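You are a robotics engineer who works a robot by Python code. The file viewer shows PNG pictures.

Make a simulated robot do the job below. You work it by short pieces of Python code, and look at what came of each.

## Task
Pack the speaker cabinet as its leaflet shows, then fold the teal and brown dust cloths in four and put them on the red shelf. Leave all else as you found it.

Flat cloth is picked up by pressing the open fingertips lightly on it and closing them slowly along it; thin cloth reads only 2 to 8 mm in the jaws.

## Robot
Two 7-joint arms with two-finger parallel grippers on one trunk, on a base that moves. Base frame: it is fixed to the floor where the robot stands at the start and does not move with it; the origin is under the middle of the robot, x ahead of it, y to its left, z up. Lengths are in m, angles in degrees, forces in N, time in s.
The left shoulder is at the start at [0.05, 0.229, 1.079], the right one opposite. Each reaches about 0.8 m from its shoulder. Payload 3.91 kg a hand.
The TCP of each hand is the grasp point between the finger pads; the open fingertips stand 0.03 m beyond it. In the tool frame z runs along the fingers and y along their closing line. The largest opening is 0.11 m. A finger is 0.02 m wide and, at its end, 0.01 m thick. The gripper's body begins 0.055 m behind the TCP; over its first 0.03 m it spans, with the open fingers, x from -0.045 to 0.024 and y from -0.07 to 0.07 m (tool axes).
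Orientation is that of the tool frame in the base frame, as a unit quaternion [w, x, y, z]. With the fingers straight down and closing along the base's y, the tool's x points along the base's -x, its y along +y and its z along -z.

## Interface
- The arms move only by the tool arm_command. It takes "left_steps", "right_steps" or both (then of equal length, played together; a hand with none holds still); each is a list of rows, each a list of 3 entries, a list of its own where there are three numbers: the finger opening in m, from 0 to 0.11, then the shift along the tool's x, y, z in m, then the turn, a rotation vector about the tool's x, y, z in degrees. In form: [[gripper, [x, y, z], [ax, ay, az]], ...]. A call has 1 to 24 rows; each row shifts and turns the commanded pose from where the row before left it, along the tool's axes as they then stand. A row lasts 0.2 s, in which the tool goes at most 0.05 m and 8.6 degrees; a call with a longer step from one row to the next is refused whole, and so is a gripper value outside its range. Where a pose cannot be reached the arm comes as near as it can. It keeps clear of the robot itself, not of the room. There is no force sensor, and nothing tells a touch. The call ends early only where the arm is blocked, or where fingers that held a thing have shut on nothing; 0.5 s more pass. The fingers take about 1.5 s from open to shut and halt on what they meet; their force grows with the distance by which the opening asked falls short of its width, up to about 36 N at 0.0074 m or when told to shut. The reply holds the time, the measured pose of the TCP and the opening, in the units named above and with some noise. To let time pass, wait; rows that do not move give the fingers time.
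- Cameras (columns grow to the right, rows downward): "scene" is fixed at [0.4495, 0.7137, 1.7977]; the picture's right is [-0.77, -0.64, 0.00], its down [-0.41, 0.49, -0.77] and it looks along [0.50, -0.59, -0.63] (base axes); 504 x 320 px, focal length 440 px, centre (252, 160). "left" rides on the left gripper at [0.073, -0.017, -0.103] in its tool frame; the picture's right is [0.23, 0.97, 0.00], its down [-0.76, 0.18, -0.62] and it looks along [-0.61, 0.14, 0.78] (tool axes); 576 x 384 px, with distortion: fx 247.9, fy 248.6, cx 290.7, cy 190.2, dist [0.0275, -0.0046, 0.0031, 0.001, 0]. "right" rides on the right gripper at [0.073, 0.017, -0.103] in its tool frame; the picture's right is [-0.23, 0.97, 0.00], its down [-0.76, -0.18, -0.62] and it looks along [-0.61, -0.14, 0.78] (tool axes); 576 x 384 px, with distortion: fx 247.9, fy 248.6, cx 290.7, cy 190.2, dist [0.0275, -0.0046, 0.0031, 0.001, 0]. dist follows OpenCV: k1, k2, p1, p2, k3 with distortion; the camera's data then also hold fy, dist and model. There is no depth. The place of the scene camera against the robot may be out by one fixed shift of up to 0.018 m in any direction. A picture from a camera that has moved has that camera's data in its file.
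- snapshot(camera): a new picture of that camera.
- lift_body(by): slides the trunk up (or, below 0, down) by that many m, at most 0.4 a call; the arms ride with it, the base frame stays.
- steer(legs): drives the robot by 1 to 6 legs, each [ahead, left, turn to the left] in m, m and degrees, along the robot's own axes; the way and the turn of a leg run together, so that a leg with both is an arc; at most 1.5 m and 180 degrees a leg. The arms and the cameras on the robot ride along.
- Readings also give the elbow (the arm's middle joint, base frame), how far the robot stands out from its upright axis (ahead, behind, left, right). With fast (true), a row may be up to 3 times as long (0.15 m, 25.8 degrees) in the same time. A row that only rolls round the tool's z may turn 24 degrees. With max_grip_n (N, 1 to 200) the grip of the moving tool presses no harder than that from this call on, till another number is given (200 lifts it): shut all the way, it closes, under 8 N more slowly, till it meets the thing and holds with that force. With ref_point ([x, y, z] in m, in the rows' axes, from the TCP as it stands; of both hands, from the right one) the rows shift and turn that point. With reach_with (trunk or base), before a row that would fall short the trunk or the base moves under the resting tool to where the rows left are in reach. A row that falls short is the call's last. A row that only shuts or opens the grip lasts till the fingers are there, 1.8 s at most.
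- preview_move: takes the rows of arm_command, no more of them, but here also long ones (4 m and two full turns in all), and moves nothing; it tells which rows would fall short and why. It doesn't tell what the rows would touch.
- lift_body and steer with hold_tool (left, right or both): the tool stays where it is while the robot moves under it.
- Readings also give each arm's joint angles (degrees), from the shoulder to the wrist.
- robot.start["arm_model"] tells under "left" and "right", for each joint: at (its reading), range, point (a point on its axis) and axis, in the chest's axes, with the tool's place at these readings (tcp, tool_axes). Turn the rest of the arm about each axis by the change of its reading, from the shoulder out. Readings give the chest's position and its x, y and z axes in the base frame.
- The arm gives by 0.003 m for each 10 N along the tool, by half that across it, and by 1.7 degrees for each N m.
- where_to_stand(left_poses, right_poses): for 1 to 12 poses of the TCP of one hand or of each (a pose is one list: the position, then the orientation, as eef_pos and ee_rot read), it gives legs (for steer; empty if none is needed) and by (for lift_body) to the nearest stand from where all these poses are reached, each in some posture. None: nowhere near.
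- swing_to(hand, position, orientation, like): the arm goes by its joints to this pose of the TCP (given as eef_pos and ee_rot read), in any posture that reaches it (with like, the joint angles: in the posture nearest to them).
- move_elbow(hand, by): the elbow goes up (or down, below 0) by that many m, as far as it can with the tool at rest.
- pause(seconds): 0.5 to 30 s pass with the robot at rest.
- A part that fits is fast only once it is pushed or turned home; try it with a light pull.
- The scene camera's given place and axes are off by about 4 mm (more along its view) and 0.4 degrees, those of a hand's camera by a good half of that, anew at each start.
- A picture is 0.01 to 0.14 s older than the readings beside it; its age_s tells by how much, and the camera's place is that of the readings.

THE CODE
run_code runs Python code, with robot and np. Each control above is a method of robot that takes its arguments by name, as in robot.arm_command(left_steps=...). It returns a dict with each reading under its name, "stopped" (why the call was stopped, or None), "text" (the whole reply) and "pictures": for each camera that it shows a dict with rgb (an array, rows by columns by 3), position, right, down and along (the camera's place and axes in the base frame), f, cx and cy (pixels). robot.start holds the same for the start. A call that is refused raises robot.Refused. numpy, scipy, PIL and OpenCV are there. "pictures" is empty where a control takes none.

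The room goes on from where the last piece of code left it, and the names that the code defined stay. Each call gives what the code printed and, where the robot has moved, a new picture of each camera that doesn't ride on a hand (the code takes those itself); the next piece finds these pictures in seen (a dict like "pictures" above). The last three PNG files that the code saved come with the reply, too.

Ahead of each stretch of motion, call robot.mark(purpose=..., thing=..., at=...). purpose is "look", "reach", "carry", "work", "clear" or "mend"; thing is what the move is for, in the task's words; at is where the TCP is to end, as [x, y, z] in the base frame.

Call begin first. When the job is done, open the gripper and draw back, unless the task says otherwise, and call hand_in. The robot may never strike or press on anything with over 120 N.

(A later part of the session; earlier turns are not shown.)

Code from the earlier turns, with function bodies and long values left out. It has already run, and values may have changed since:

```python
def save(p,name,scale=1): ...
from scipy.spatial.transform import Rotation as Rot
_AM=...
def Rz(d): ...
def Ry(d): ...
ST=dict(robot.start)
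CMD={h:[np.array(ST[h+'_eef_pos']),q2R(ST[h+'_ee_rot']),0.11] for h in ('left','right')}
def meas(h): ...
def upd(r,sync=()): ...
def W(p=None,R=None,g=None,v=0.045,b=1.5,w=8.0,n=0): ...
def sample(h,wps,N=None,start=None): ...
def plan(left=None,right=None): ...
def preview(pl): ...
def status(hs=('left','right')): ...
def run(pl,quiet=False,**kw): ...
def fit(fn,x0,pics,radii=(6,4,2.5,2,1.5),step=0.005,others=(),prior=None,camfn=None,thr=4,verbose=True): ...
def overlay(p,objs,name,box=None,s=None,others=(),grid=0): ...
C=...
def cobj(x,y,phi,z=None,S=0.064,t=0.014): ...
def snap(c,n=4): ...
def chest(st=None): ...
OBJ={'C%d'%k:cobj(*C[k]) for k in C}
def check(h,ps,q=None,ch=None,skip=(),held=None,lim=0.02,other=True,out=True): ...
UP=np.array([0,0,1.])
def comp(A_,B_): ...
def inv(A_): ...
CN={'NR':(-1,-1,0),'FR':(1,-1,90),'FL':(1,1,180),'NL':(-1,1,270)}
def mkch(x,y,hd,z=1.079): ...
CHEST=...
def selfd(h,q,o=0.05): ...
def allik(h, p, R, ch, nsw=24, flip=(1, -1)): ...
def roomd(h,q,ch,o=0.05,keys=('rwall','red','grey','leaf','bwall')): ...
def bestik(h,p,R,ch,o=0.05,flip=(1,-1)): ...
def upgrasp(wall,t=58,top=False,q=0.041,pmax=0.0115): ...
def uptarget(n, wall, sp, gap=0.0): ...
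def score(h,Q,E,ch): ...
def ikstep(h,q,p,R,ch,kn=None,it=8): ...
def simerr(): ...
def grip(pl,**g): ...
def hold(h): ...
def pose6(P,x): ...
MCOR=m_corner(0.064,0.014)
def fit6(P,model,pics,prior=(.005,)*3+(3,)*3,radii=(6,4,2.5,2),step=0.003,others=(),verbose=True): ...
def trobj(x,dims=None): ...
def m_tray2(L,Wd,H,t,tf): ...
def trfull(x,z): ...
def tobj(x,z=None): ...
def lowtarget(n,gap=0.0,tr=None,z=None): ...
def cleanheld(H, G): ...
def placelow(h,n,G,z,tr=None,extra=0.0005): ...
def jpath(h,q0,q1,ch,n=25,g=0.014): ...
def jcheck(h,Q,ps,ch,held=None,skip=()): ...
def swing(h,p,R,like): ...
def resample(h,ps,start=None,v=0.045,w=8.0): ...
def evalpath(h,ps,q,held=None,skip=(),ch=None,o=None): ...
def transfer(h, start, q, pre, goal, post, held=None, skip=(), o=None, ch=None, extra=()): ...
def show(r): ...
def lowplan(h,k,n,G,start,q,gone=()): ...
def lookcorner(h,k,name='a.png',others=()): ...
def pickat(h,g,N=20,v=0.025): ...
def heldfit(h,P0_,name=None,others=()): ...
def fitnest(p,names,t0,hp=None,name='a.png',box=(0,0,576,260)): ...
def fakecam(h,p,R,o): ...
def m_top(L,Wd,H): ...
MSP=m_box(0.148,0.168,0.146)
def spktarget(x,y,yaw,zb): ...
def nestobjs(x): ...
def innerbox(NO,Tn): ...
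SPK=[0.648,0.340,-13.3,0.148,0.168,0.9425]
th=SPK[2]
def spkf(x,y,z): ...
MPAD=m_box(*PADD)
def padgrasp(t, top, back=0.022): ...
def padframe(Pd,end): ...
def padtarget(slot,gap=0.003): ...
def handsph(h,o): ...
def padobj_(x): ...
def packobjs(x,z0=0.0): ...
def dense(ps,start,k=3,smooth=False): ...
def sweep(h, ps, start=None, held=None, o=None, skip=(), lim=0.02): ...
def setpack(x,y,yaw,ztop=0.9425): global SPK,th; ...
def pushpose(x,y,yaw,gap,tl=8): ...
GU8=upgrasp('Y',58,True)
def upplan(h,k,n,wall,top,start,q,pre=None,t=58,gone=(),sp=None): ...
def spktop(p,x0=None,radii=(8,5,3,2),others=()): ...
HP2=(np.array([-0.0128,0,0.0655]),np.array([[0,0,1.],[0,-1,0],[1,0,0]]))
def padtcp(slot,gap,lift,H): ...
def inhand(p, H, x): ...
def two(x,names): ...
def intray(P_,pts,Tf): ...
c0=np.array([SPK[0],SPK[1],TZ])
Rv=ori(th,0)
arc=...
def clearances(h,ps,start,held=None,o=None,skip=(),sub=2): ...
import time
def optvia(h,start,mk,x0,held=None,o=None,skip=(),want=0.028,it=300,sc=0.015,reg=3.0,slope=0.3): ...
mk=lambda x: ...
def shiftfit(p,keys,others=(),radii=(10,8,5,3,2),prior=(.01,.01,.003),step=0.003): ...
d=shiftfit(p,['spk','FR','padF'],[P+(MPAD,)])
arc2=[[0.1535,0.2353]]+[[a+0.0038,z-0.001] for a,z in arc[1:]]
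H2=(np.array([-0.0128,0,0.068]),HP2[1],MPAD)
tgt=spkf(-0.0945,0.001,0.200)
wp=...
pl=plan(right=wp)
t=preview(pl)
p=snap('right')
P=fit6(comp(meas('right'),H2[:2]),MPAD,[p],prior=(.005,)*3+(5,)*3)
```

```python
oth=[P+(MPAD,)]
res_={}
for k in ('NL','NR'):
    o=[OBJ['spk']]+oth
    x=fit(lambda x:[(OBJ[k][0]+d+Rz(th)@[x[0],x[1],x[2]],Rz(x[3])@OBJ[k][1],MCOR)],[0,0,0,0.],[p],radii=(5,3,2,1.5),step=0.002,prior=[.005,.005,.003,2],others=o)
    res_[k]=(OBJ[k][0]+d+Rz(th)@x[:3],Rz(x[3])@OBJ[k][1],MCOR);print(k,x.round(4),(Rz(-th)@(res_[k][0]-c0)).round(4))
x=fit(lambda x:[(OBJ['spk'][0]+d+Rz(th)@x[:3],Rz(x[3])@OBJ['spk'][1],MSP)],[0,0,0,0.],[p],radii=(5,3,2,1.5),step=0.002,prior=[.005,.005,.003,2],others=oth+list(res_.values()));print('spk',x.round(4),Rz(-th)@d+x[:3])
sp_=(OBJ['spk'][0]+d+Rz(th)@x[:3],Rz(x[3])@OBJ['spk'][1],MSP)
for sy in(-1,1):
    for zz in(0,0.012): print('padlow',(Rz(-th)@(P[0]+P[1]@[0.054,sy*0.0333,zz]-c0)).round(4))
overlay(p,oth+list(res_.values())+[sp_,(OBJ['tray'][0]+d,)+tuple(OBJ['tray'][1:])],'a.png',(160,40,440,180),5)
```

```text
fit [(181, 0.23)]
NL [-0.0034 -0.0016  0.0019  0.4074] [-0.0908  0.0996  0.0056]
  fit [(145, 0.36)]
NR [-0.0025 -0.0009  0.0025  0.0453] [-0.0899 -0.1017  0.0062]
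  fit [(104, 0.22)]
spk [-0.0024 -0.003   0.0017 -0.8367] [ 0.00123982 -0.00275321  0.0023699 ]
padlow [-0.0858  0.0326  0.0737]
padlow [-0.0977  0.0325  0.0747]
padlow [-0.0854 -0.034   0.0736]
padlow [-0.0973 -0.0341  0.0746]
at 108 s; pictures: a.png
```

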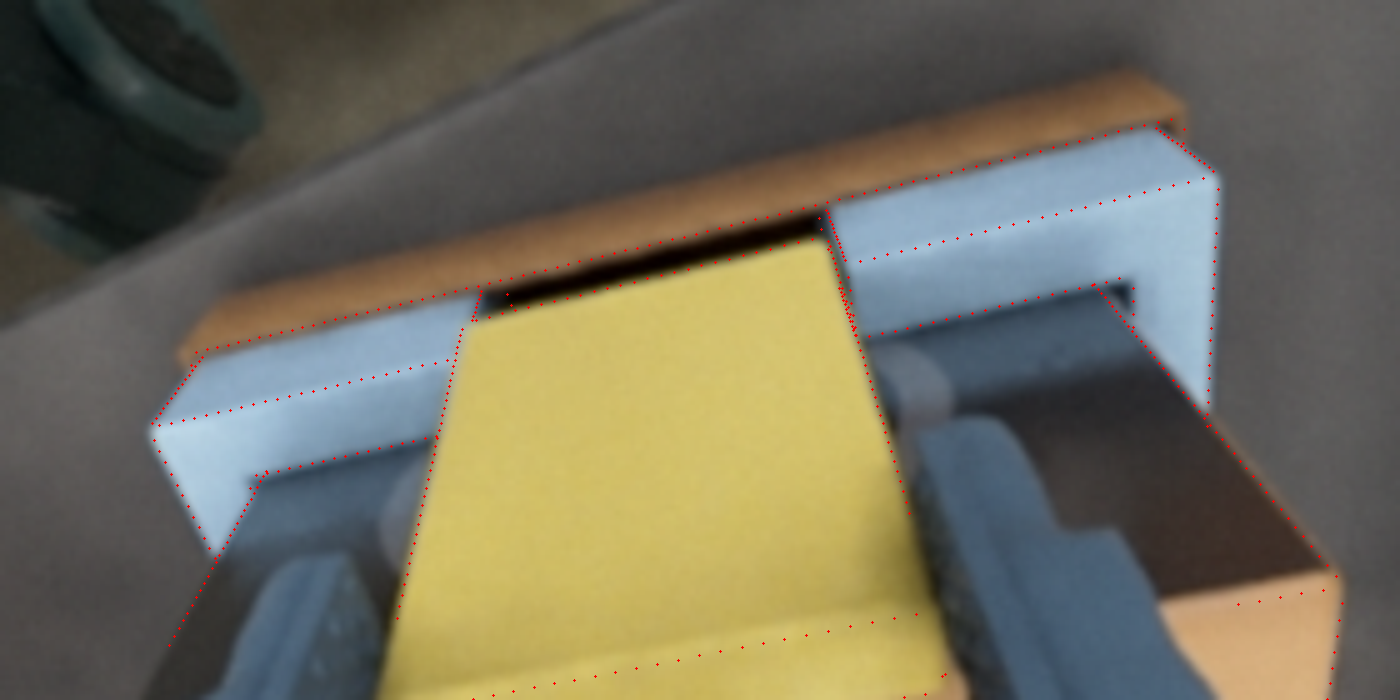

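```python
Hn=comp(inv(meas('right')),P)
T=(spkf(-0.0758,-0.001,0.0062+0.054),Rz(th+180)@Ry(90));a=comp(T,inv(Hn));print(Rz(-th)@(a[0]-c0),Rot.from_matrix(a[1]@Rv.T).as_rotvec(degrees=True))
wp=[W(a[0]+0.064*UP,a[1],v=0.01,w=3,b=0.5),W(a[0]+0.0005*UP,v=0.014)]
pl=plan(right=wp);t=preview(pl);print(t);sweep('right',pl['right'],held=Hn+(MPAD,),o=0.085,lim=0.02);Q,E,res=check('right',pl['right'])
for i,(pp,R,g) in enumerate(pl['right']): print((Rz(-th)@(pp-c0)).round(4),(Rz(-th)@(comp(comp((pp,R),Hn),(np.array([0.054,0,0]),np.eye(3)))[0]-c0)).round(4))
```

```text
[-9.54451454e-02 -1.32801881e-05  1.30867873e-01] [-1.40093465 -4.55777153 -0.28495573]
every row is in reach
  sweep right 7 {('NL', 'held'): (0.0044, 1.7), ('NR', 'held'): (0.0027, 3.0), ('spk', 'held'): (0.0018, 7.0), ('tray', 'held'): (0.0037, 7.0), ('table', 'held'): (0.0067, 7.0)}
  right n 7 ikerr 0.0002 margin [ 56.  23.  45.  39.  87.  32. 129.] qend [ 109.    0. -102.  105.  -77.   78.  -39.] {('spk', 'finger'): (0.0089, 6)}
[-0.095   0.0004  0.1972] [-0.0801 -0.0005  0.0719]
[-0.0954  0.      0.192 ] [-0.0758 -0.001   0.0674]
[-0.0954 -0.      0.1804] [-0.0758 -0.001   0.0557]
[-0.0954 -0.      0.1681] [-0.0758 -0.001   0.0435]
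[-0.0954 -0.      0.1559] [-0.0758 -0.001   0.0312]
[-0.0954 -0.      0.1436] [-0.0758 -0.001   0.019 ]
[-0.0954 -0.      0.1314] [-0.0758 -0.001   0.0067]
at 108 s; pictures: scene
```

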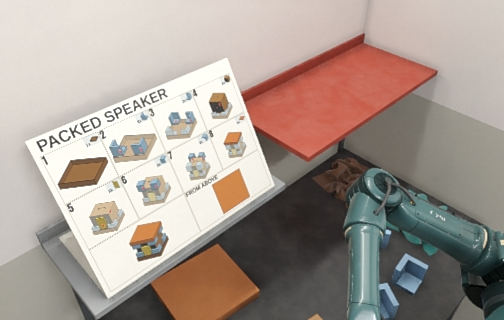

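```python
run(pl)
p=snap('right');P=fit6(comp(meas('right'),Hn),MPAD,[p],others=[(OBJ['tray'][0]+d,)+tuple(OBJ['tray'][1:])]);print(comp(inv(meas('right')),P)[0],Hn[0])
overlay(p,[P+(MPAD,)]+list(res_.values())+[sp_],'a.png',(60,0,516,240),3)
```

```text
right p [0.5246 0.3652 0.9098] err mm [-0.4 -0.6  0.4] deg [-0.2  0.   0.2] open 0.0665 q [108.9, 0.3, -102.0, 104.9, -77.2, 78.1, -38.7] elb [0.6559, 0.119, 1.175]
  t 110.2 base [0.2549, 0.1743, 23.4] chest [0.2553, 0.1748, 1.0787] out [0.62, 0.3, 0.49, 0.3]
  fit [(90, 0.16)]
   d [-1.1  0.4  0.3] [ 0.3  1.2 -0.4]
[-0.01257068 -0.00083135  0.07168695] [-0.01370763 -0.00085333  0.07205711]
at 110 s; pictures: scene, a.png
```

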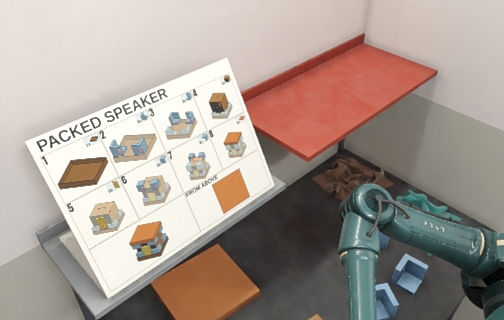

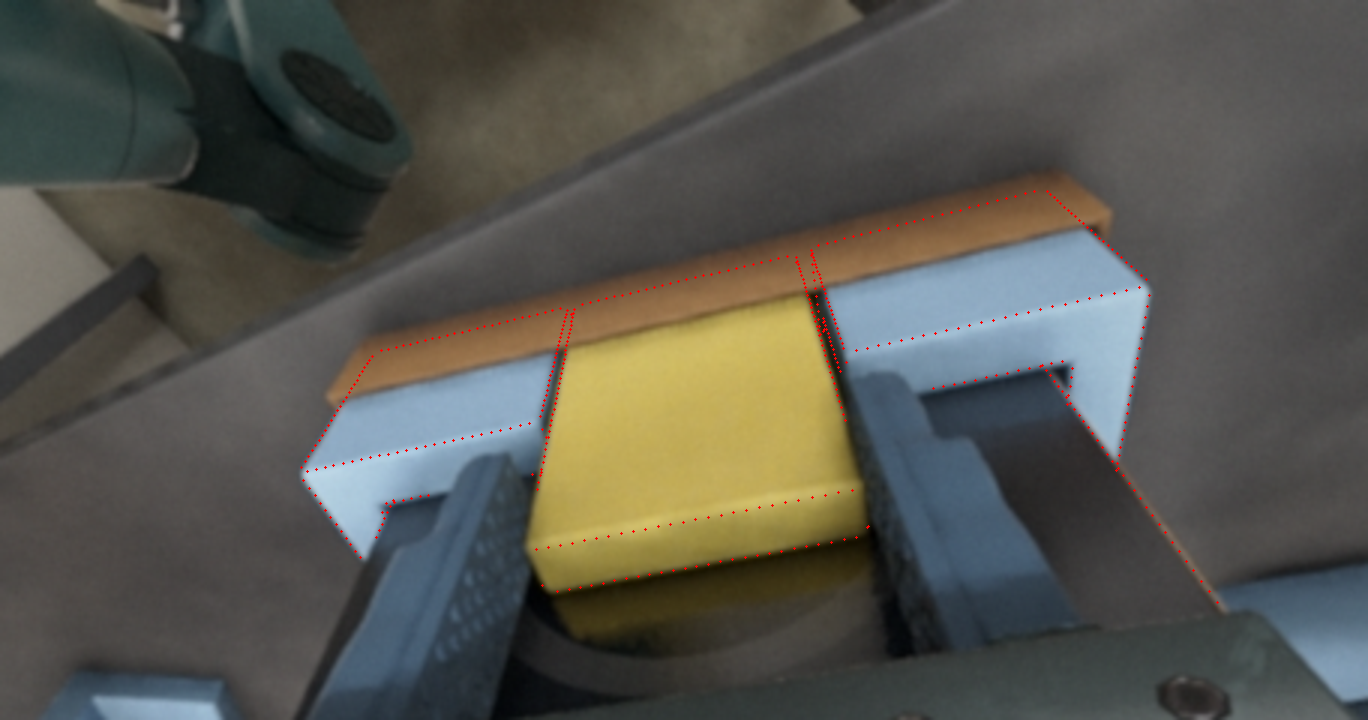

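```python
OBJ['padN']=P+(MPAD,)
print(CN,C)
pl8,c8=lookcorner('left',8)
```

```text
{'NR': (-1, -1, 0), 'FR': (1, -1, 90), 'FL': (1, 1, 180), 'NL': (-1, 1, 270)} {1: [np.float64(0.6020275404366817), np.float64(-0.009864325587642758), np.float64(52.824263806227385)], 2: [np.float64(0.6078951670612756), np.float64(-0.12721920555348334), np.float64(90.72972974540602)], 3: [np.float64(0.7293536559280052), np.float64(-0.13849082429821305), np.float64(-159.18139781235814)], 4: [np.float64(0.4860311363567832), np.float64(-0.33442658033439215), np.float64(-121.41942191358804)], 5: [np.float64(0.8784572674099117), np.float64(0.0824089033909246), np.float64(138.33553261070267)], 6: [np.float64(1.0396031555590362), np.float64(0.11417599376658759), np.float64(181.26677344669577)], 7: [np.float64(0.6387944793021471), np.float64(0.5398313441629543), np.float64(-95.24952081701234)], 8: [np.float64(0.7699157415515919), np.float64(0.5519580576384253), np.float64(-105.85270909848465)]}
  fit [(188, 0.17)]
[   0.7741    0.5526 -105.5594    0.7717] [   0.7699    0.552  -105.8527]
at 110 s; pictures: a.png
```

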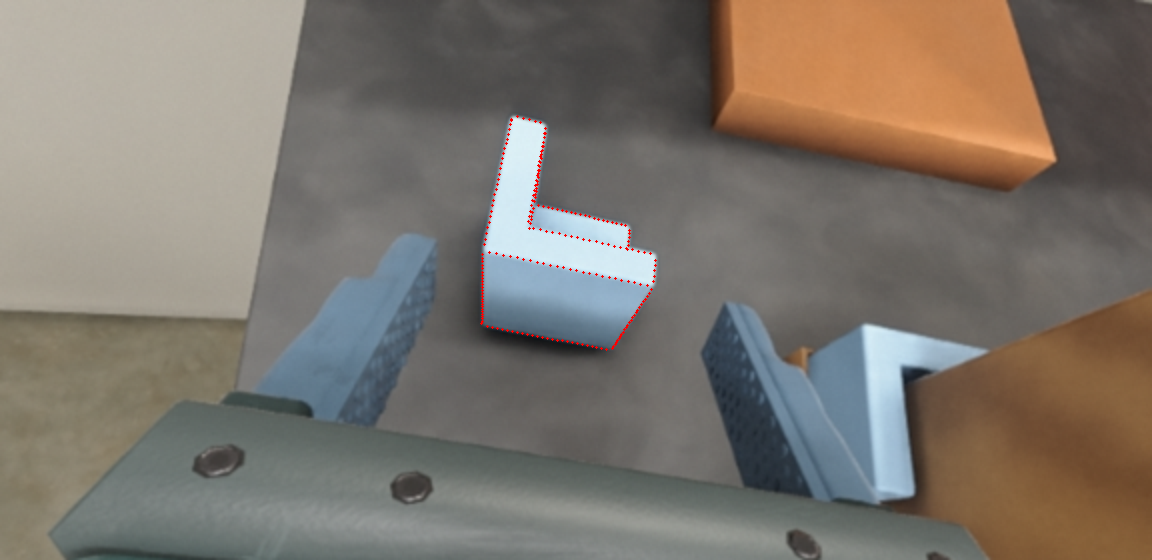

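```python
C[8]=list(c8[:3]);OBJ['C8']=cobj(*C[8])
def upplace(h,k,n,wall,top,q,t=58,gone=(),sp=None,ch=None,g=None):
    G=upgrasp(wall,t,top);g=g or comp(cobj(*C[k])[:2],G);T=uptarget(n,wall,sp or SPK,0.004);a=comp(T,G)
    outd=T[0]-np.r_[SPK[:2],T[0][2]];outd/=np.linalg.norm(outd)
    ex=[z*UP+np.array([dx,dy,0]) for z in (0.10,0.15) for dx,dy in((0,0),(-.05,0),(0,.05),(0,-.05))]
    return transfer(h,(g[0],g[1],0.0),q,[W(g[0]+0.10*UP,g=0.0,b=3)],W(a[0]+0.08*UP+0.015*outd,a[1],b=2),[W(a[0]+0.01*UP,v=0.025)],held=inv(G)+(MCOR,),skip=gone+('C%d'%k,'table'),o=0.064,extra=ex,ch=ch)
def uppick(h,k,wall,top,start,q,pre=None,t=58,gone=(),ch=None):
    G=upgrasp(wall,t,top);g=comp(cobj(*C[k])[:2],G);dd=C[k][2]+(0 if wall=='X' else 90);pp=g[0]+Rz(dd)@[-0.03,0,0.045]
    return transfer(h,start,q,pre or [],W(pp,g[1],0.084),[W(g[0],v=0.025)],skip=gone,ch=ch,extra=[0.1*UP])
t0=time.time()
g8=comp(cobj(*C[8])[:2],GU8);pl8=sample('left',[W(g8[0],g8[1],v=0.025)]);Q8,E,res=check('left',pl8)
for n in ('NL','NR','FL','FR'):
    r=upplace('left',8,n,'Y',True,Q8[-1]);print(n,show(r))
print(time.time()-t0)
```

```text
left n 3 ikerr 0.0000 margin [ 59.  60.   5.  42. 141. 102. 116.] qend [ 102.   37. -135.   95.  -19.  -12.  -56.] {('C8', 'finger'): (0.01, 2)}
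NL ({'ok': True, 'cost': 947, 'm': 1, 'c': {'spk': 0.004, 'handle': 0.025, 'padN': 0.012}, 'tr': 569, 'n': 17}, [119.0, 8.0, -120.0, 80.0, 135.0, -104.0, -162.0])
NR ({'ok': True, 'cost': 962, 'm': 2, 'c': {'spk': 0.004, 'handle': 0.023, 'padN': 0.01}, 'tr': 547, 'n': 21}, [119.0, 30.0, -110.0, 113.0, 142.0, -60.0, -65.0])
FL ({'ok': True, 'cost': 937, 'm': 1, 'c': {'spk': 0.004, 'handle': 0.023, 'padF': 0.015}, 'tr': 512, 'n': 21}, [131.0, -7.0, -125.0, 86.0, -69.0, 80.0, -54.0])
FR ({'ok': True, 'cost': 830, 'm': 4, 'c': {'spk': 0.004, 'handle': 0.025, 'padF': 0.015}, 'tr': 380, 'n': 28}, [145.0, 3.0, -124.0, 118.0, -80.0, 31.0, -111.0])
3.4877188205718994
at 110 s; pictures: none, as the robot has not moved
```

```python
t0=time.time();RP={}
st_=(CMD['right'][0],CMD['right'][1],0.085);pre_=[W(CMD['right'][0]+[-0.012,0,0.09],b=2),W(spkf(-0.09,-0.13,0.23),b=3)]
for k in (1,2,3):
    for wall in 'XY':
        for top in (False,True):
            G=upgrasp(wall,58,top);g=comp(cobj(*C[k])[:2],G);m,q=bestik('right',g[0],g[1],chest())
            if m<5: print(k,wall,top,'no',round(m));continue
            r1=uppick('right',k,wall,top,st_,ST['right_joint angles'],pre_);print(k,wall,top,round(m),show(r1));RP[k,wall,top]=r1
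print(time.time()-t0)
```

```text
1 X False no -99
1 X True no -99
1 Y False 32 ({'ok': True, 'cost': 730, 'm': 16, 'c': {'table': 0.027, 'C1': 0.01, 'C2': 0.015, 'C3': 0.019, 'spk': 0.014}, 'tr': 410, 'n': 32}, [101.0, 82.0, -129.0, 104.0, -37.0, 81.0, 63.0])
1 Y True 32 ({'ok': True, 'cost': 620, 'm': 6, 'c': {'C1': 0.01, 'C2': 0.015, 'spk': 0.014}, 'tr': 399, 'n': 16}, [80.0, 83.0, -105.0, 104.0, -40.0, 83.0, -115.0])
2 X False 29 ({'ok': True, 'cost': 882, 'm': 12, 'c': {'table': 0.027, 'C2': 0.01, 'C3': 0.022, 'spk': 0.014}, 'tr': 502, 'n': 38}, [85.0, 131.0, -117.0, 112.0, -35.0, 70.0, 67.0])
2 X True 29 ({'ok': False, 'cost': 10000, 'e': 0.003}, [99.0, 136.0, -119.0, 112.0, -45.0, 78.0, -104.0])
2 Y False 17 ({'ok': True, 'cost': 796, 'm': 2, 'c': {'table': 0.027, 'C2': 0.01, 'C3': 0.008, 'spk': 0.014}, 'tr': 395, 'n': 28}, [102.0, 78.0, -131.0, 99.0, -55.0, 106.0, 38.0])
2 Y True 17 ({'ok': False, 'cost': 998, 'm': 2, 'c': {'red': 0.028, 'C2': 0.01, 'C3': -0.005, 'spk': 0.014}, 'tr': 434, 'n': 18}, [102.0, 78.0, -131.0, 99.0, -55.0, 106.0, -142.0])
3 X False 19 ({'ok': False, 'cost': 10000, 'e': 0.014}, [100.0, 55.0, -142.0, 62.0, -63.0, 114.0, -2.0])
3 X True 19 ({'ok': False, 'cost': 10000, 'e': 0.031}, [99.0, 61.0, -133.0, 69.0, -68.0, 114.0, -171.0])
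3 Y False 12 ({'ok': False, 'cost': 10000, 'e': 0.009}, [107.0, 70.0, -144.0, 132.0, -133.0, 114.0, -20.0])
3 Y True 12 ({'ok': False, 'cost': 10000, 'e': 0.057}, [107.0, 70.0, -144.0, 132.0, -133.0, 114.0, 160.0])
2.5157413482666016
at 110 s; pictures: none, as the robot has not moved
```

```python
print(robot.start['text'][:2500]);print(_AM['left']['rng'],_AM['right']['rng']);print(CHEST[0],CHEST[2][0])
for n in ('NL','NR','FL','FR'):
    a=comp(uptarget(n,'Y',SPK,0.004),GU8);print(n,robot.where_to_stand(left_poses=[list(a[0])+list(Rot.from_matrix(a[1]).as_quat()[[3,0,1,2]])])['text'])
```

```text
time: 0.0
left_eef_pos: [0.4014, 0.1134, 1.0814]
left_ee_rot: [-0.003, -0.001, 1.0, 0.0]
left_opening: 0.1099
left_joint angles: [133.6, 31.4, -109.0, 101.2, -53.0, 89.4, -116.7]
left_elbow: [0.253, 0.3739, 1.263]
right_eef_pos: [0.3918, -0.2742, 1.0094]
right_ee_rot: [-0.001, -0.004, 1.0, -0.003]
right_opening: 0.1099
right_joint angles: [-18.6, 143.5, 18.8, 114.1, -44.7, 65.3, -148.6]
right_elbow: [0.149, -0.408, 1.313]
trunk travel left (down, up): [-0.299, 0.204]
robot x, y, heading: [0.0013, 0.0021, 0.1]
stands out: [0.45, 0.3, 0.44, 0.48]
chest position: [0.0, -0.0001, 1.0788]
chest axes: [[1.0, 0.0, 0.0], [0.0, 1.0, 0.0], [0.0, 0.0, 1.0]]
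[[ -66.  170.]
 [ -23.  147.]
 [-147.  147.]
 [   2.  144.]
 [-164.  164.]
 [-115.  115.]
 [-172.  172.]] [[ -66.  170.]
 [ -23.  147.]
 [-147.  147.]
 [   2.  144.]
 [-164.  164.]
 [-115.  115.]
 [-172.  172.]]
[0. 0. 0.] [(array([-0.13, -0.15, -0.22]), array([0.13, 0.15, 0.1 ])), (array([-0.1 , -0.09, -0.5 ]), array([0.11, 0.09, 0.4 ]))]
NL legs: []
by: 0.0
NR legs: [[-0.075, 0.0, 0.0]]
by: 0.0
FL legs: []
by: 0.1
FR legs: [[-0.15, 0.0, 0.0]]
by: 0.0
at 110 s; pictures: scene
```

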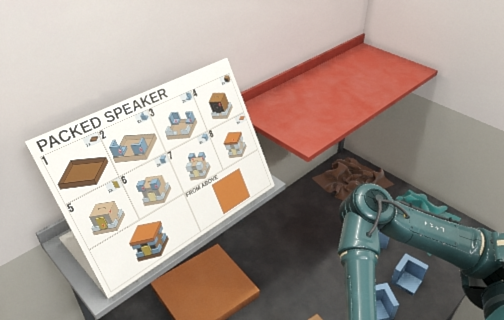

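```python
def mainik(h,p,R,ch,o=0.064):
    best=(-99,None)
    for m,q in allik(h,p,R,ch,nsw=18):
        if q[1]>112: continue
        if m<=best[0]: continue
        sc_=min(m,selfd(h,q,o)*500+10,roomd(h,q,ch,o)*600+3)
        if sc_>best[0]: best=(sc_,q)
    return best
t0=time.time()
for (x,y,hd) in ((0.255,0.175,23.4),(0.255,0.175,8),(0.255,0.175,-6),(0.19,0.17,0),(0.2,0.1,0)):
  for z in (1.08,1.18,1.27):
    ch=mkch(x,y,hd,z);s=''
    for h,ks in(('left',(8,1)),('right',(1,2,3))):
        s+=' | '+h[0]+' '
        for k in ks:
            s+='C%d '%k+'/'.join('%d'%max(-1,mainik(h,*comp(cobj(*C[k])[:2],upgrasp(w,58,True)),ch)[0]) for w in 'XY')+' '
        for n in ('NL','NR','FL','FR'):
            s+=n+' '+'/'.join('%d'%max(-1,mainik(h,*comp(uptarget(n,w,SPK,0.004),upgrasp(w,58,True)),ch)[0]) for w in 'XY')+' '
    print((x,y,hd,z),s)
print(time.time()-t0)
```

```text
(0.255, 0.175, 23.4, 1.08)  | l C8 -1/37 C1 -1/-1 NL 27/13 NR 17/30 FL 30/20 FR 35/25  | r C1 -1/23 C2 28/14 C3 16/7 NL 27/29 NR 34/17 FL 16/36 FR 12/24 
(0.255, 0.175, 23.4, 1.18)  | l C8 -1/37 C1 -1/-1 NL 23/19 NR 18/30 FL 30/19 FR 36/25  | r C1 8/37 C2 18/17 C3 16/20 NL 27/30 NR 33/16 FL 18/36 FR 20/23 
(0.255, 0.175, 23.4, 1.27)  | l C8 -1/55 C1 -1/-1 NL 23/19 NR 17/35 FL 35/19 FR 35/30  | r C1 29/38 C2 23/26 C3 -1/26 NL 32/28 NR 32/17 FL 17/40 FR 18/24 
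(0.255, 0.175, 8, 1.08)  | l C8 -1/32 C1 -1/-1 NL 14/13 NR 25/16 FL 16/24 FR 40/13  | r C1 -1/29 C2 25/6 C3 4/5 NL 22/6 NR 33/2 FL 1/32 FR 6/21 
(0.255, 0.175, 8, 1.18)  | l C8 -1/41 C1 -1/-1 NL 13/17 NR 25/16 FL 16/18 FR 43/13  | r C1 13/34 C2 28/12 C3 -1/16 NL 22/6 NR 35/2 FL 1/32 FR 6/21 
(0.255, 0.175, 8, 1.27)  | l C8 -1/62 C1 -1/-1 NL 19/24 NR 30/21 FL 21/23 FR 48/18  | r C1 31/33 C2 42/19 C3 -1/26 NL 23/4 NR 33/3 FL 0/31 FR 5/18 
(0.255, 0.175, -6, 1.08)  | l C8 -1/25 C1 -1/-1 NL 3/11 NR 20/5 FL 5/14 FR 30/2  | r C1 4/25 C2 29/6 C3 -1/8 NL 9/-1 NR 17/-1 FL -1/14 FR -1/11 
(0.255, 0.175, -6, 1.18)  | l C8 -1/37 C1 -1/-1 NL 2/20 NR 29/4 FL 4/16 FR 29/1  | r C1 18/26 C2 31/10 C3 -1/18 NL 8/-1 NR 17/-1 FL -1/14 FR -1/10 
(0.255, 0.175, -6, 1.27)  | l C8 -1/53 C1 -1/-1 NL 8/25 NR 27/10 FL 10/22 FR 34/8  | r C1 35/23 C2 43/7 C3 -1/23 NL 10/-1 NR 16/-1 FL -1/13 FR -1/10 
(0.19, 0.17, 0, 1.08)  | l C8 -1/36 C1 -1/-1 NL 15/8 NR 19/24 FL 23/18 FR 37/19  | r C1 10/18 C2 28/2 C3 -1/10 NL 15/-1 NR 19/-1 FL -1/17 FR -1/17 
(0.19, 0.17, 0, 1.18)  | l C8 -1/44 C1 -1/-1 NL 16/14 NR 21/23 FL 23/18 FR 45/18  | r C1 24/18 C2 32/1 C3 -1/20 NL 15/-1 NR 20/-1 FL -1/17 FR -1/16 
(0.19, 0.17, 0, 1.27)  | l C8 -1/67 C1 -1/-1 NL 22/21 NR 28/28 FL 28/25 FR 51/24  | r C1 41/-1 C2 43/-1 C3 -1/23 NL 15/-1 NR 18/-1 FL -1/15 FR -1/16 
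(0.2, 0.1, 0, 1.08)  | l C8 -1/49 C1 -1/-1 NL 13/3 NR 13/23 FL 24/14 FR 33/13  | r C1 7/25 C2 18/3 C3 -1/11 NL 1/-1 NR 6/-1 FL -1/2 FR -1/3 
(0.2, 0.1, 0, 1.18)  | l C8 -1/61 C1 -1/-1 NL 14/13 NR 20/23 FL 24/21 FR 41/12  | r C1 21/25 C2 28/4 C3 -1/12 NL 1/-1 NR 6/-1 FL -1/3 FR -1/4 
(0.2, 0.1, 0, 1.27)  | l C8 -1/63 C1 -1/-1 NL 20/20 NR 27/28 FL 29/27 FR 47/18  | r C1 37/-1 C2 31/-1 C3 -1/19 NL 1/-1 NR 4/-1 FL -1/0 FR -1/4 
3.2828915119171143
at 110 s; pictures: none, as the robot has not moved
```

```python
def upplace2(h,k,n,wall,top,start,q,t=58,gone=(),ch=None,pre=None,gap=0.004):
    G=upgrasp(wall,t,top);T=uptarget(n,wall,SPK,gap);a=comp(T,G)
    outd=T[0]-np.r_[SPK[:2],T[0][2]];outd/=np.linalg.norm(outd)
    ex=[z*UP+np.array([dx,dy,0]) for z in (0.0,0.06,0.12) for dx,dy in((0,0),(-.05,0),(.05,0),(0,.06),(0,-.06))][1:]
    return transfer(h,start,q,pre or [],W(a[0]+0.075*UP+0.015*outd,a[1],b=2),[W(a[0]+0.01*UP,v=0.025)],held=inv(G)+(MCOR,),skip=gone+('C%d'%k,'table'),o=0.064,extra=ex,ch=ch)
t0=time.time()
for dz in (0.12,0.18):
    ch=mkch(0.2553,0.1748,23.4,1.079+dz)
    for n in ('NL','NR','FL','FR'):
        r=upplace2('left',8,n,'Y',True,(g8[0]+dz*UP,g8[1],0.0),Q8[-1],ch=ch);print(dz,n,show(r))
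ch=mkch(0.2553,0.1748,23.4,1.079+0.18);st_=(CMD['right'][0]+0.18*UP,CMD['right'][1],0.085);RP={}
for k in (1,2,3):
    for wall in 'XY':
        for top in (False,True):
            if (k,wall)==(3,'X'): continue
            r1=uppick('right',k,wall,top,st_,ST['right_joint angles'],None,ch=ch,gone=tuple('C%d'%j for j in range(1,k)));print(k,wall,top,show(r1));RP[k,wall,top]=r1
print(time.time()-t0)
```

```text
0.12 NL ({'ok': True, 'cost': 809, 'm': 4, 'c': {'spk': 0.004, 'handle': 0.025, 'padN': 0.012}, 'tr': 495, 'n': 14}, [103.0, 9.0, -119.0, 80.0, 121.0, -96.0, -158.0])
0.12 NR ({'ok': True, 'cost': 824, 'm': 2, 'c': {'spk': 0.004, 'handle': 0.023, 'padN': 0.01}, 'tr': 448, 'n': 18}, [113.0, 23.0, -126.0, 113.0, 138.0, -43.0, -74.0])
0.12 FL ({'ok': True, 'cost': 771, 'm': 1, 'c': {'spk': 0.004, 'handle': 0.023, 'padF': 0.015}, 'tr': 376, 'n': 18}, [114.0, -9.0, -127.0, 87.0, -83.0, 77.0, -42.0])
0.12 FR ({'ok': True, 'cost': 701, 'm': 12, 'c': {'spk': 0.004, 'handle': 0.025, 'padF': 0.015}, 'tr': 361, 'n': 26}, [125.0, -2.0, -129.0, 118.0, -120.0, 35.0, -81.0])
0.18 NL ({'ok': True, 'cost': 811, 'm': 2, 'c': {'spk': 0.004, 'handle': 0.025, 'padN': 0.012}, 'tr': 477, 'n': 14}, [95.0, 8.0, -119.0, 77.0, 115.0, -93.0, -158.0])
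0.18 NR ({'ok': True, 'cost': 778, 'm': 2, 'c': {'spk': 0.004, 'handle': 0.015, 'padN': 0.01}, 'tr': 394, 'n': 18}, [103.0, 23.0, -126.0, 110.0, 128.0, -40.0, -72.0])
0.18 FL ({'ok': True, 'cost': 765, 'm': 1, 'c': {'spk': 0.004, 'handle': 0.023, 'padF': 0.015}, 'tr': 372, 'n': 18}, [104.0, -9.0, -128.0, 84.0, -92.0, 77.0, -39.0])
0.18 FR ({'ok': True, 'cost': 745, 'm': 12, 'c': {'spk': 0.004, 'handle': 0.025, 'padF': 0.015}, 'tr': 405, 'n': 26}, [74.0, 15.0, -98.0, 115.0, 42.0, -72.0, 67.0])
1 X False ({'ok': False, 'cost': 10000, 'e': 0.032}, [-62.0, 49.0, -1.0, 117.0, -163.0, -9.0, -171.0])
1 X True ({'ok': False, 'cost': 10000, 'e': 0.015}, [-51.0, 2.0, 26.0, 117.0, -93.0, 49.0, -88.0])
1 Y False ({'ok': True, 'cost': 586, 'm': 18, 'c': {'table': 0.027, 'C1': 0.01, 'C2': 0.015, 'C3': 0.019}, 'tr': 316, 'n': 27}, [68.0, 60.0, -127.0, 78.0, -26.0, 68.0, 36.0])
1 Y True ({'ok': True, 'cost': 533, 'm': 20, 'c': {'C1': 0.01, 'C2': 0.015, 'spk': 0.027}, 'tr': 403, 'n': 13}, [59.0, 63.0, -113.0, 78.0, -33.0, 70.0, -139.0])
2 X False ({'ok': True, 'cost': 752, 'm': 16, 'c': {'table': 0.027, 'C2': 0.01}, 'tr': 422, 'n': 33}, [48.0, 88.0, -130.0, 86.0, 18.0, 58.0, 10.0])
2 X True ({'ok': True, 'cost': 918, 'm': 1, 'c': {'C2': 0.01}, 'tr': 614, 'n': 17}, [64.0, 87.0, -146.0, 86.0, 19.0, 58.0, -170.0])
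2 Y False ({'ok': True, 'cost': 518, 'm': 16, 'c': {'table': 0.027, 'C2': 0.01, 'C3': 0.008}, 'tr': 288, 'n': 23}, [69.0, 58.0, -127.0, 72.0, -52.0, 86.0, 20.0])
2 Y True ({'ok': False, 'cost': 778, 'm': 14, 'c': {'C2': 0.01, 'C3': -0.005}, 'tr': 368, 'n': 15}, [64.0, 59.0, -118.0, 72.0, -57.0, 89.0, -158.0])
3 Y False ({'ok': True, 'cost': 537, 'm': 7, 'c': {'table': 0.027, 'C3': 0.01}, 'tr': 339, 'n': 15}, [67.0, 54.0, -131.0, 104.0, -141.0, 98.0, -8.0])
3 Y True ({'ok': True, 'cost': 1065, 'm': 1, 'c': {'C3': 0.01}, 'tr': 625, 'n': 31}, [59.0, 57.0, -119.0, 104.0, -147.0, 102.0, 167.0])
11.611044645309448
at 110 s; pictures: none, as the robot has not moved
```

```python
t0=time.time();OBJ0=dict(OBJ)
def setobj(gone,placed):
    OBJ.clear();OBJ.update({k:v for k,v in OBJ0.items() if k not in gone})
    for n in placed: OBJ['t'+n]=uptarget(n,'X',SPK,0.001)+(MCOR,)
def stepR(state,k,wall,top,ns,ch):
    pose,q,gone,placed,cost,hist=state;setobj(gone,placed)
    if (k,wall)==(3,'X'): return []
    pre=None if not hist else [W(pose[0]-0.045*pose[1][:,2]+0.02*UP,g=0.084,b=2)]
    r1=uppick('right',k,wall,top,pose,q,pre,ch=ch)
    if not r1['ok']: return []
    out=[];g=r1['ps'][-1]
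    for n in ns:
        r2=upplace2('right',k,n,wall,top,(g[0],g[1],0.0),r1['Q'][-1],ch=ch,pre=[W(g[0]+0.10*UP,g=0.0,b=3)])
        if r2['ok']:
            e=r2['ps'][-1];out.append(((e[0]-0.01*UP,e[1],0.084),r2['Q'][-1],gone+('C%d'%k,),placed+(n,),cost+r1['cost']+r2['cost'],hist+[(k,wall,top,n,r1['m'],r2['m'],r1['n'],r2['n'],round(r1['cost']),round(r2['cost']))]))
    return out
S0=(st_,np.array(ST['right_joint angles']),('C8',),(),0,[])
L1=[s for k in(1,2,3) for wall in 'XY' for top in(False,True) for s in stepR(S0,k,wall,top,('NL','NR'),ch)]
L1.sort(key=lambda s:s[4])
for s in L1: print(round(s[4]),s[5],s[1].round(0))
setobj((),());print(time.time()-t0)
```

```text
1270 [(2, 'Y', False, 'NL', 16, 19, 23, 26, 518, 752)] [ 76.   7. -90.  72. -71.  76. -80.]
1304 [(3, 'Y', False, 'NL', 12, 6, 16, 20, 483, 821)] [ 81.   6. -97.  72. -64.  72. -82.]
1327 [(1, 'Y', True, 'NR', 20, 17, 13, 19, 533, 793)] [  96.   -6. -117.   85.  -62.   89.   33.]
1347 [(3, 'Y', False, 'NR', 12, 6, 16, 25, 483, 864)] [  92.   -4. -113.   85.  -67.   93. -145.]
1367 [(1, 'Y', False, 'NL', 18, 19, 27, 30, 586, 780)] [ 78.   7. -94.  72. -68.  74. -81.]
1428 [(2, 'Y', False, 'NR', 16, 8, 23, 34, 518, 910)] [  95.   -5. -116.   85.  -63.   90. -147.]
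1450 [(1, 'Y', True, 'NL', 20, 22, 13, 26, 533, 916)] [  95.    1. -120.   72.  -38.   60.   87.]
1617 [(2, 'X', False, 'NR', 16, 23, 33, 34, 752, 865)] [  82.   31. -101.  107.  -70.   65.  -72.]
1846 [(2, 'X', False, 'NL', 16, 4, 33, 26, 752, 1094)] [  66.   16.  -89.  113. -137.   72.   49.]
2010 [(2, 'X', True, 'NL', 1, 4, 17, 26, 918, 1092)] [  70.   16.  -92.  113. -136.   69. -128.]
2080 [(3, 'Y', True, 'NL', 1, 2, 31, 19, 1205, 876)] [ 79.   6. -95.  72. -66.  74.  99.]
2158 [(3, 'Y', True, 'NR', 1, 2, 31, 25, 1205, 953)] [  92.   -4. -113.   85.  -67.   93.   35.]
19.91097068786621
at 110 s; pictures: none, as the robot has not moved
```

```python
t0=time.time()
def expand(L,nsf):
    out=[]
    for s in L:
        for k in (1,2,3):
            if 'C%d'%k in s[2]: continue
            for wall in 'XY':
                for top in (False,True): out+=stepR(s,k,wall,top,nsf(s),ch)
    out.sort(key=lambda s:s[4]);return out
L2=expand(L1[:4],lambda s:[n for n in CN if n not in s[3]])
for s in L2[:16]: print(round(s[4]),s[5])
setobj((),());print(time.time()-t0)
```

```text
2329 [(1, 'Y', True, 'NR', 20, 17, 13, 19, 533, 793), (2, 'Y', False, 'FL', 16, 19, 14, 19, 377, 625)]
2340 [(2, 'Y', False, 'NL', 16, 19, 23, 26, 518, 752), (1, 'Y', True, 'FL', 31, 21, 14, 22, 410, 660)]
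2349 [(3, 'Y', False, 'NR', 12, 6, 16, 25, 483, 864), (2, 'Y', True, 'FL', 13, 18, 14, 19, 379, 623)]
2366 [(3, 'Y', False, 'NL', 12, 6, 16, 20, 483, 821), (1, 'Y', True, 'FL', 31, 23, 14, 22, 405, 657)]
2375 [(3, 'Y', False, 'NL', 12, 6, 16, 20, 483, 821), (2, 'Y', True, 'FL', 16, 16, 16, 19, 462, 609)]
2381 [(2, 'Y', False, 'NL', 16, 19, 23, 26, 518, 752), (1, 'Y', True, 'FR', 31, 12, 14, 17, 410, 700)]
2395 [(3, 'Y', False, 'NL', 12, 6, 16, 20, 483, 821), (1, 'Y', True, 'FR', 31, 13, 14, 17, 405, 686)]
2396 [(1, 'Y', True, 'NR', 20, 17, 13, 19, 533, 793), (2, 'Y', False, 'FR', 16, 18, 14, 17, 377, 693)]
2415 [(3, 'Y', False, 'NR', 12, 6, 16, 25, 483, 864), (2, 'Y', True, 'FR', 13, 18, 14, 17, 379, 689)]
2451 [(3, 'Y', False, 'NL', 12, 6, 16, 20, 483, 821), (2, 'Y', True, 'FR', 16, 14, 16, 17, 462, 684)]
2485 [(1, 'Y', True, 'NR', 20, 17, 13, 19, 533, 793), (2, 'Y', False, 'NL', 16, 19, 14, 26, 377, 781)]
2493 [(2, 'Y', False, 'NL', 16, 19, 23, 26, 518, 752), (3, 'Y', False, 'FL', 11, 7, 17, 17, 564, 658)]
2496 [(2, 'Y', False, 'NL', 16, 19, 23, 26, 518, 752), (1, 'Y', True, 'NR', 31, 15, 14, 19, 410, 816)]
2511 [(3, 'Y', False, 'NL', 12, 6, 16, 20, 483, 821), (1, 'Y', True, 'NR', 31, 16, 14, 19, 405, 802)]
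2515 [(1, 'Y', True, 'NR', 20, 17, 13, 19, 533, 793), (3, 'Y', False, 'FL', 7, 7, 15, 17, 530, 659)]
2517 [(3, 'Y', False, 'NR', 12, 6, 16, 25, 483, 864), (1, 'Y', True, 'FL', 18, 23, 18, 22, 498, 672)]
60.412824630737305
at 110 s; pictures: none, as the robot has not moved
```

```python
cand=[s for s in L2 if s[3][0]=='NR' and s[3][1]!='NL'][:4]
cand=[(s[0],s[1],s[2],s[3]+('NL',),s[4],s[5]) for s in cand]
L3=expand(cand,lambda s:[n for n in CN if n not in s[3]])
for s in L3[:6]: print(round(s[4]),s[5])
setobj((),())
r=upplace2('left',8,'NL','Y',True,(g8[0]+0.18*UP,g8[1],0.0),Q8[-1],ch=ch);print(r['Q'].round(0))
for p_,R_,g_ in r['ps']: print(p_.round(3),R_[:,2].round(2))
```

```text
3504 [(3, 'Y', False, 'NR', 12, 6, 16, 25, 483, 864), (2, 'Y', True, 'FL', 13, 18, 14, 19, 379, 623), (1, 'Y', True, 'FR', 30, 19, 21, 17, 479, 676)]
3594 [(1, 'Y', True, 'NR', 20, 17, 13, 19, 533, 793), (2, 'Y', False, 'FL', 16, 19, 14, 19, 377, 625), (3, 'Y', False, 'FR', 12, 6, 16, 23, 471, 795)]
3680 [(1, 'Y', True, 'NR', 20, 17, 13, 19, 533, 793), (2, 'Y', False, 'FR', 16, 18, 14, 17, 377, 693), (3, 'Y', False, 'FL', 12, 7, 22, 17, 626, 658)]
3757 [(3, 'Y', False, 'NR', 12, 6, 16, 25, 483, 864), (2, 'Y', True, 'FR', 13, 18, 14, 17, 379, 689), (1, 'Y', True, 'FL', 15, 23, 16, 22, 674, 668)]
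3766 [(3, 'Y', False, 'NR', 12, 6, 16, 25, 483, 864), (2, 'Y', True, 'FR', 13, 18, 14, 17, 379, 689), (1, 'Y', False, 'FL', 18, 19, 29, 22, 671, 680)]
4178 [(1, 'Y', True, 'NR', 20, 17, 13, 19, 533, 793), (2, 'Y', False, 'FL', 16, 19, 14, 19, 377, 625), (3, 'Y', True, 'FR', 2, 1, 22, 32, 751, 1099)]
[[ 111.   31. -144.   98.    3.  -10.  -68.]
 [ 115.   29. -145.  100.   55.  -11. -115.]
 [ 118.   27. -145.  101.   86.  -17. -142.]
 [ 115.   29. -136.  100.   95.  -31. -152.]
 [ 112.   29. -129.   99.   98.  -44. -156.]
 [ 112.   27. -127.   97.  103.  -53. -158.]
 [ 112.   24. -125.   95.  108.  -62. -159.]
 [ 111.   21. -124.   92.  112.  -70. -160.]
 [ 109.   18. -123.   89.  116.  -78. -160.]
 [ 108.   15. -121.   86.  118.  -86. -160.]
 [ 105.   12. -120.   82.  120.  -93. -159.]
 [ 102.   11. -119.   81.  119.  -95. -158.]
 [  98.   10. -119.   80.  117.  -94. -158.]
 [  95.    8. -119.   77.  115.  -93. -158.]]
[0.734 0.518 1.018] [ 0.74 -0.21 -0.64]
[0.72  0.51  1.021] [ 0.65 -0.18 -0.74]
[0.707 0.501 1.025] [ 0.54 -0.15 -0.83]
[0.694 0.492 1.028] [ 0.43 -0.12 -0.9 ]
[0.68  0.484 1.031] [ 0.3  -0.08 -0.95]
[0.667 0.475 1.034] [ 0.17 -0.05 -0.98]
[0.654 0.466 1.038] [ 0.04 -0.01 -1.  ]
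[0.641 0.458 1.041] [-0.09  0.03 -1.  ]
[0.627 0.449 1.044] [-0.22  0.07 -0.97]
[0.614 0.441 1.047] [-0.35  0.11 -0.93]
[0.604 0.433 1.045] [-0.47  0.14 -0.87]
[0.599 0.426 1.033] [-0.51  0.15 -0.85]
[0.6   0.421 1.011] [-0.51  0.15 -0.85]
[0.603 0.416 0.987] [-0.51  0.15 -0.85]
at 110 s; pictures: none, as the robot has not moved
```

```python
g8=comp(cobj(*c8)[:2],GU8)
pl=plan(left=[W(g8[0],g8[1],v=0.022)],right=[W(g=0.085,n=3)]);print(len(pl['left']),[x[2] for x in pl['right']],preview(pl));sweep('left',pl['left'])
robot.mark(purpose='reach',thing='top corner (near left)',at=g8[0].tolist())
run(grip(pl,left=0.0),max_grip_n=20)
p=snap('left');P=fit6(comp(meas('left'),inv(GU8)),MCOR,[p]);overlay(p,[P+(MCOR,)],'a.png',(100,0,476,280),3);H8=comp(inv(meas('left')),P);print(H8[0],inv(GU8)[0])
p=snap('right');save(p,'r.png',2)
```

```text
3 [0.085, 0.085, 0.085] every row is in reach
  sweep left 3 {('C8', 'finger'): (0.0098, 3.0)}
  left p [0.7461 0.5265 0.828 ] err mm [-0.8 -0.5 -0.6] deg [-0.1  0.1  0.1] open 0.0626 q [103.7, 34.4, -139.5, 95.1, -29.7, -14.0, -42.0] elb [0.3821, 0.6591, 1.1261]
  right p [0.5246 0.3651 0.9097] err mm [-0.4 -0.7  0.3] deg [-0.2 -0.1  0.2] open 0.0854 q [108.9, 0.3, -102.0, 105.0, -77.2, 78.1, -38.6] elb [0.6551, 0.119, 1.175]
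  t 112.5 base [0.2549, 0.1743, 23.4] chest [0.2553, 0.1748, 1.0787] out [0.64, 0.3, 0.47, 0.3]
  fit [(164, 0.3)]
   d [ 1.2 -0.7  0.1] [ 0.3 -0.2 -0. ]
[-0.0372878  -0.03164151  0.04754491] [-0.0380559  -0.032       0.04646811]
at 113 s; pictures: scene, a.png, r.png
```

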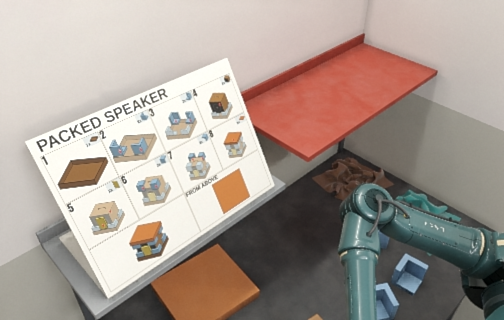

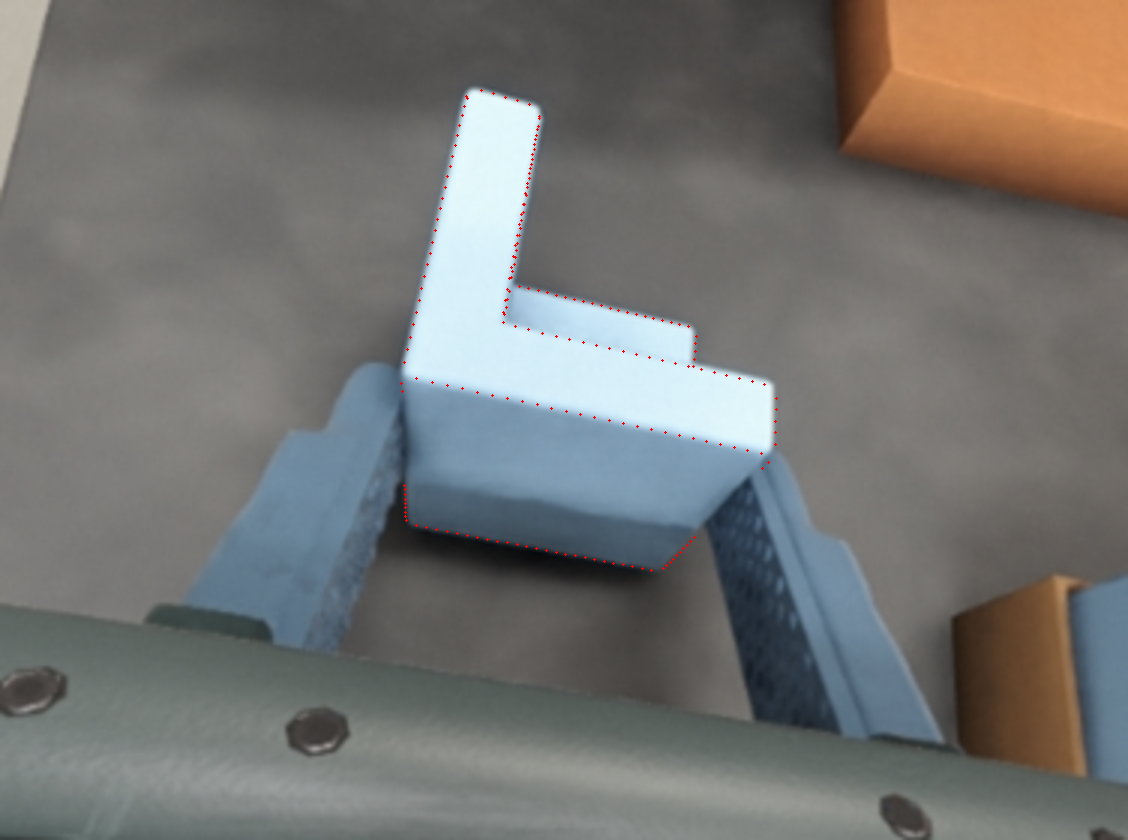

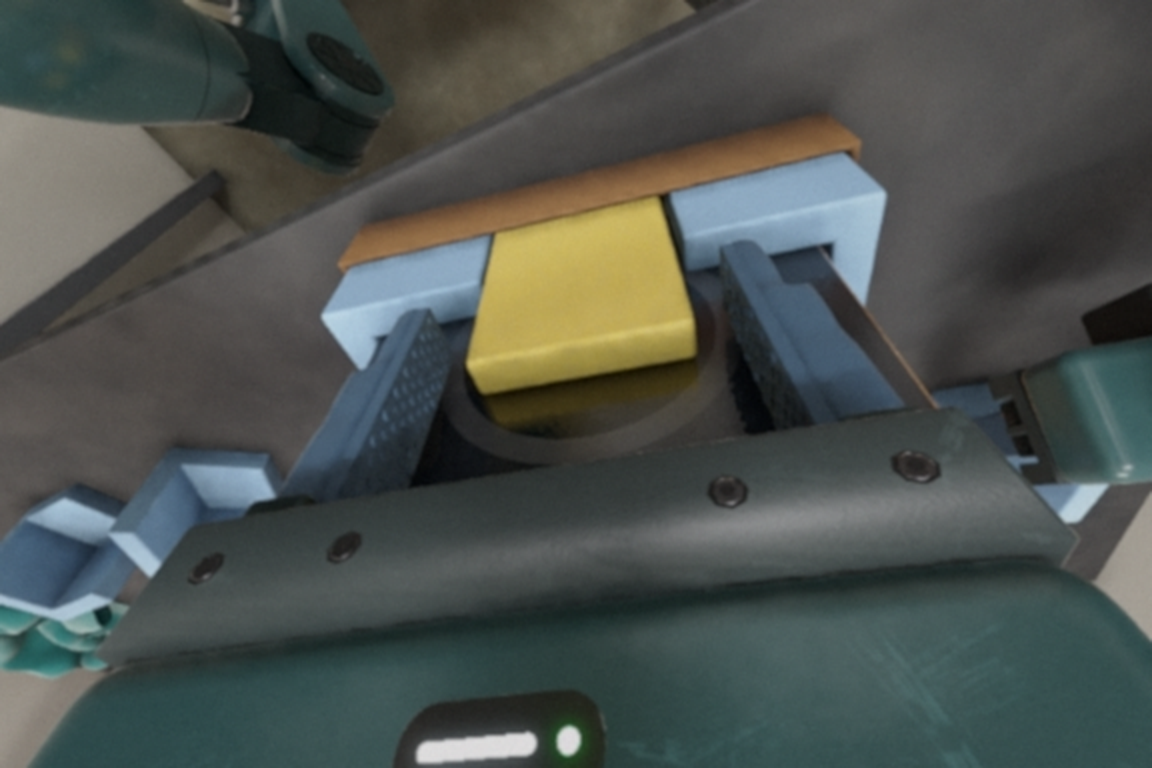

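```python
OBJ0.pop('C8');setobj((),())
robot.mark(purpose='carry',thing='top corner (near left)',at=(CMD['left'][0]+0.18*UP).tolist())
r=robot.lift_body(by=0.18);print(r['stopped']);upd(r,('left','right'));CMD['left'][2]=0.0;CMD['right'][2]=0.085;status();print(ST.get('trunk travel left (down, up)'))
pR=snap('right');save(pR,'r.png',2);pL=snap('left');save(pL,'l.png',2)
```

```text
the arm was blocked (the scanner: something stands in the trunk's way); the commanded pose is now the measured one
  left p [0.7458 0.5269 0.955 ] err mm [0. 0. 0.] deg [0. 0. 0.] open 0.0626 q [103.8, 34.3, -139.8, 95.1, -30.5, -14.1, -41.1] elb [0.3829, 0.6579, 1.254]
  right p [0.5245 0.365  1.0358] err mm [0. 0. 0.] deg [0. 0. 0.] open 0.0854 q [109.4, 0.2, -102.5, 105.1, -76.9, 77.5, -38.7] elb [0.655, 0.119, 1.305]
  t 115.8 base [0.2549, 0.1743, 23.4] chest [0.255, 0.1749, 1.2058] out [0.64, 0.3, 0.47, 0.3]
[-0.427, 0.076]
at 116 s; pictures: scene, r.png, l.png
```

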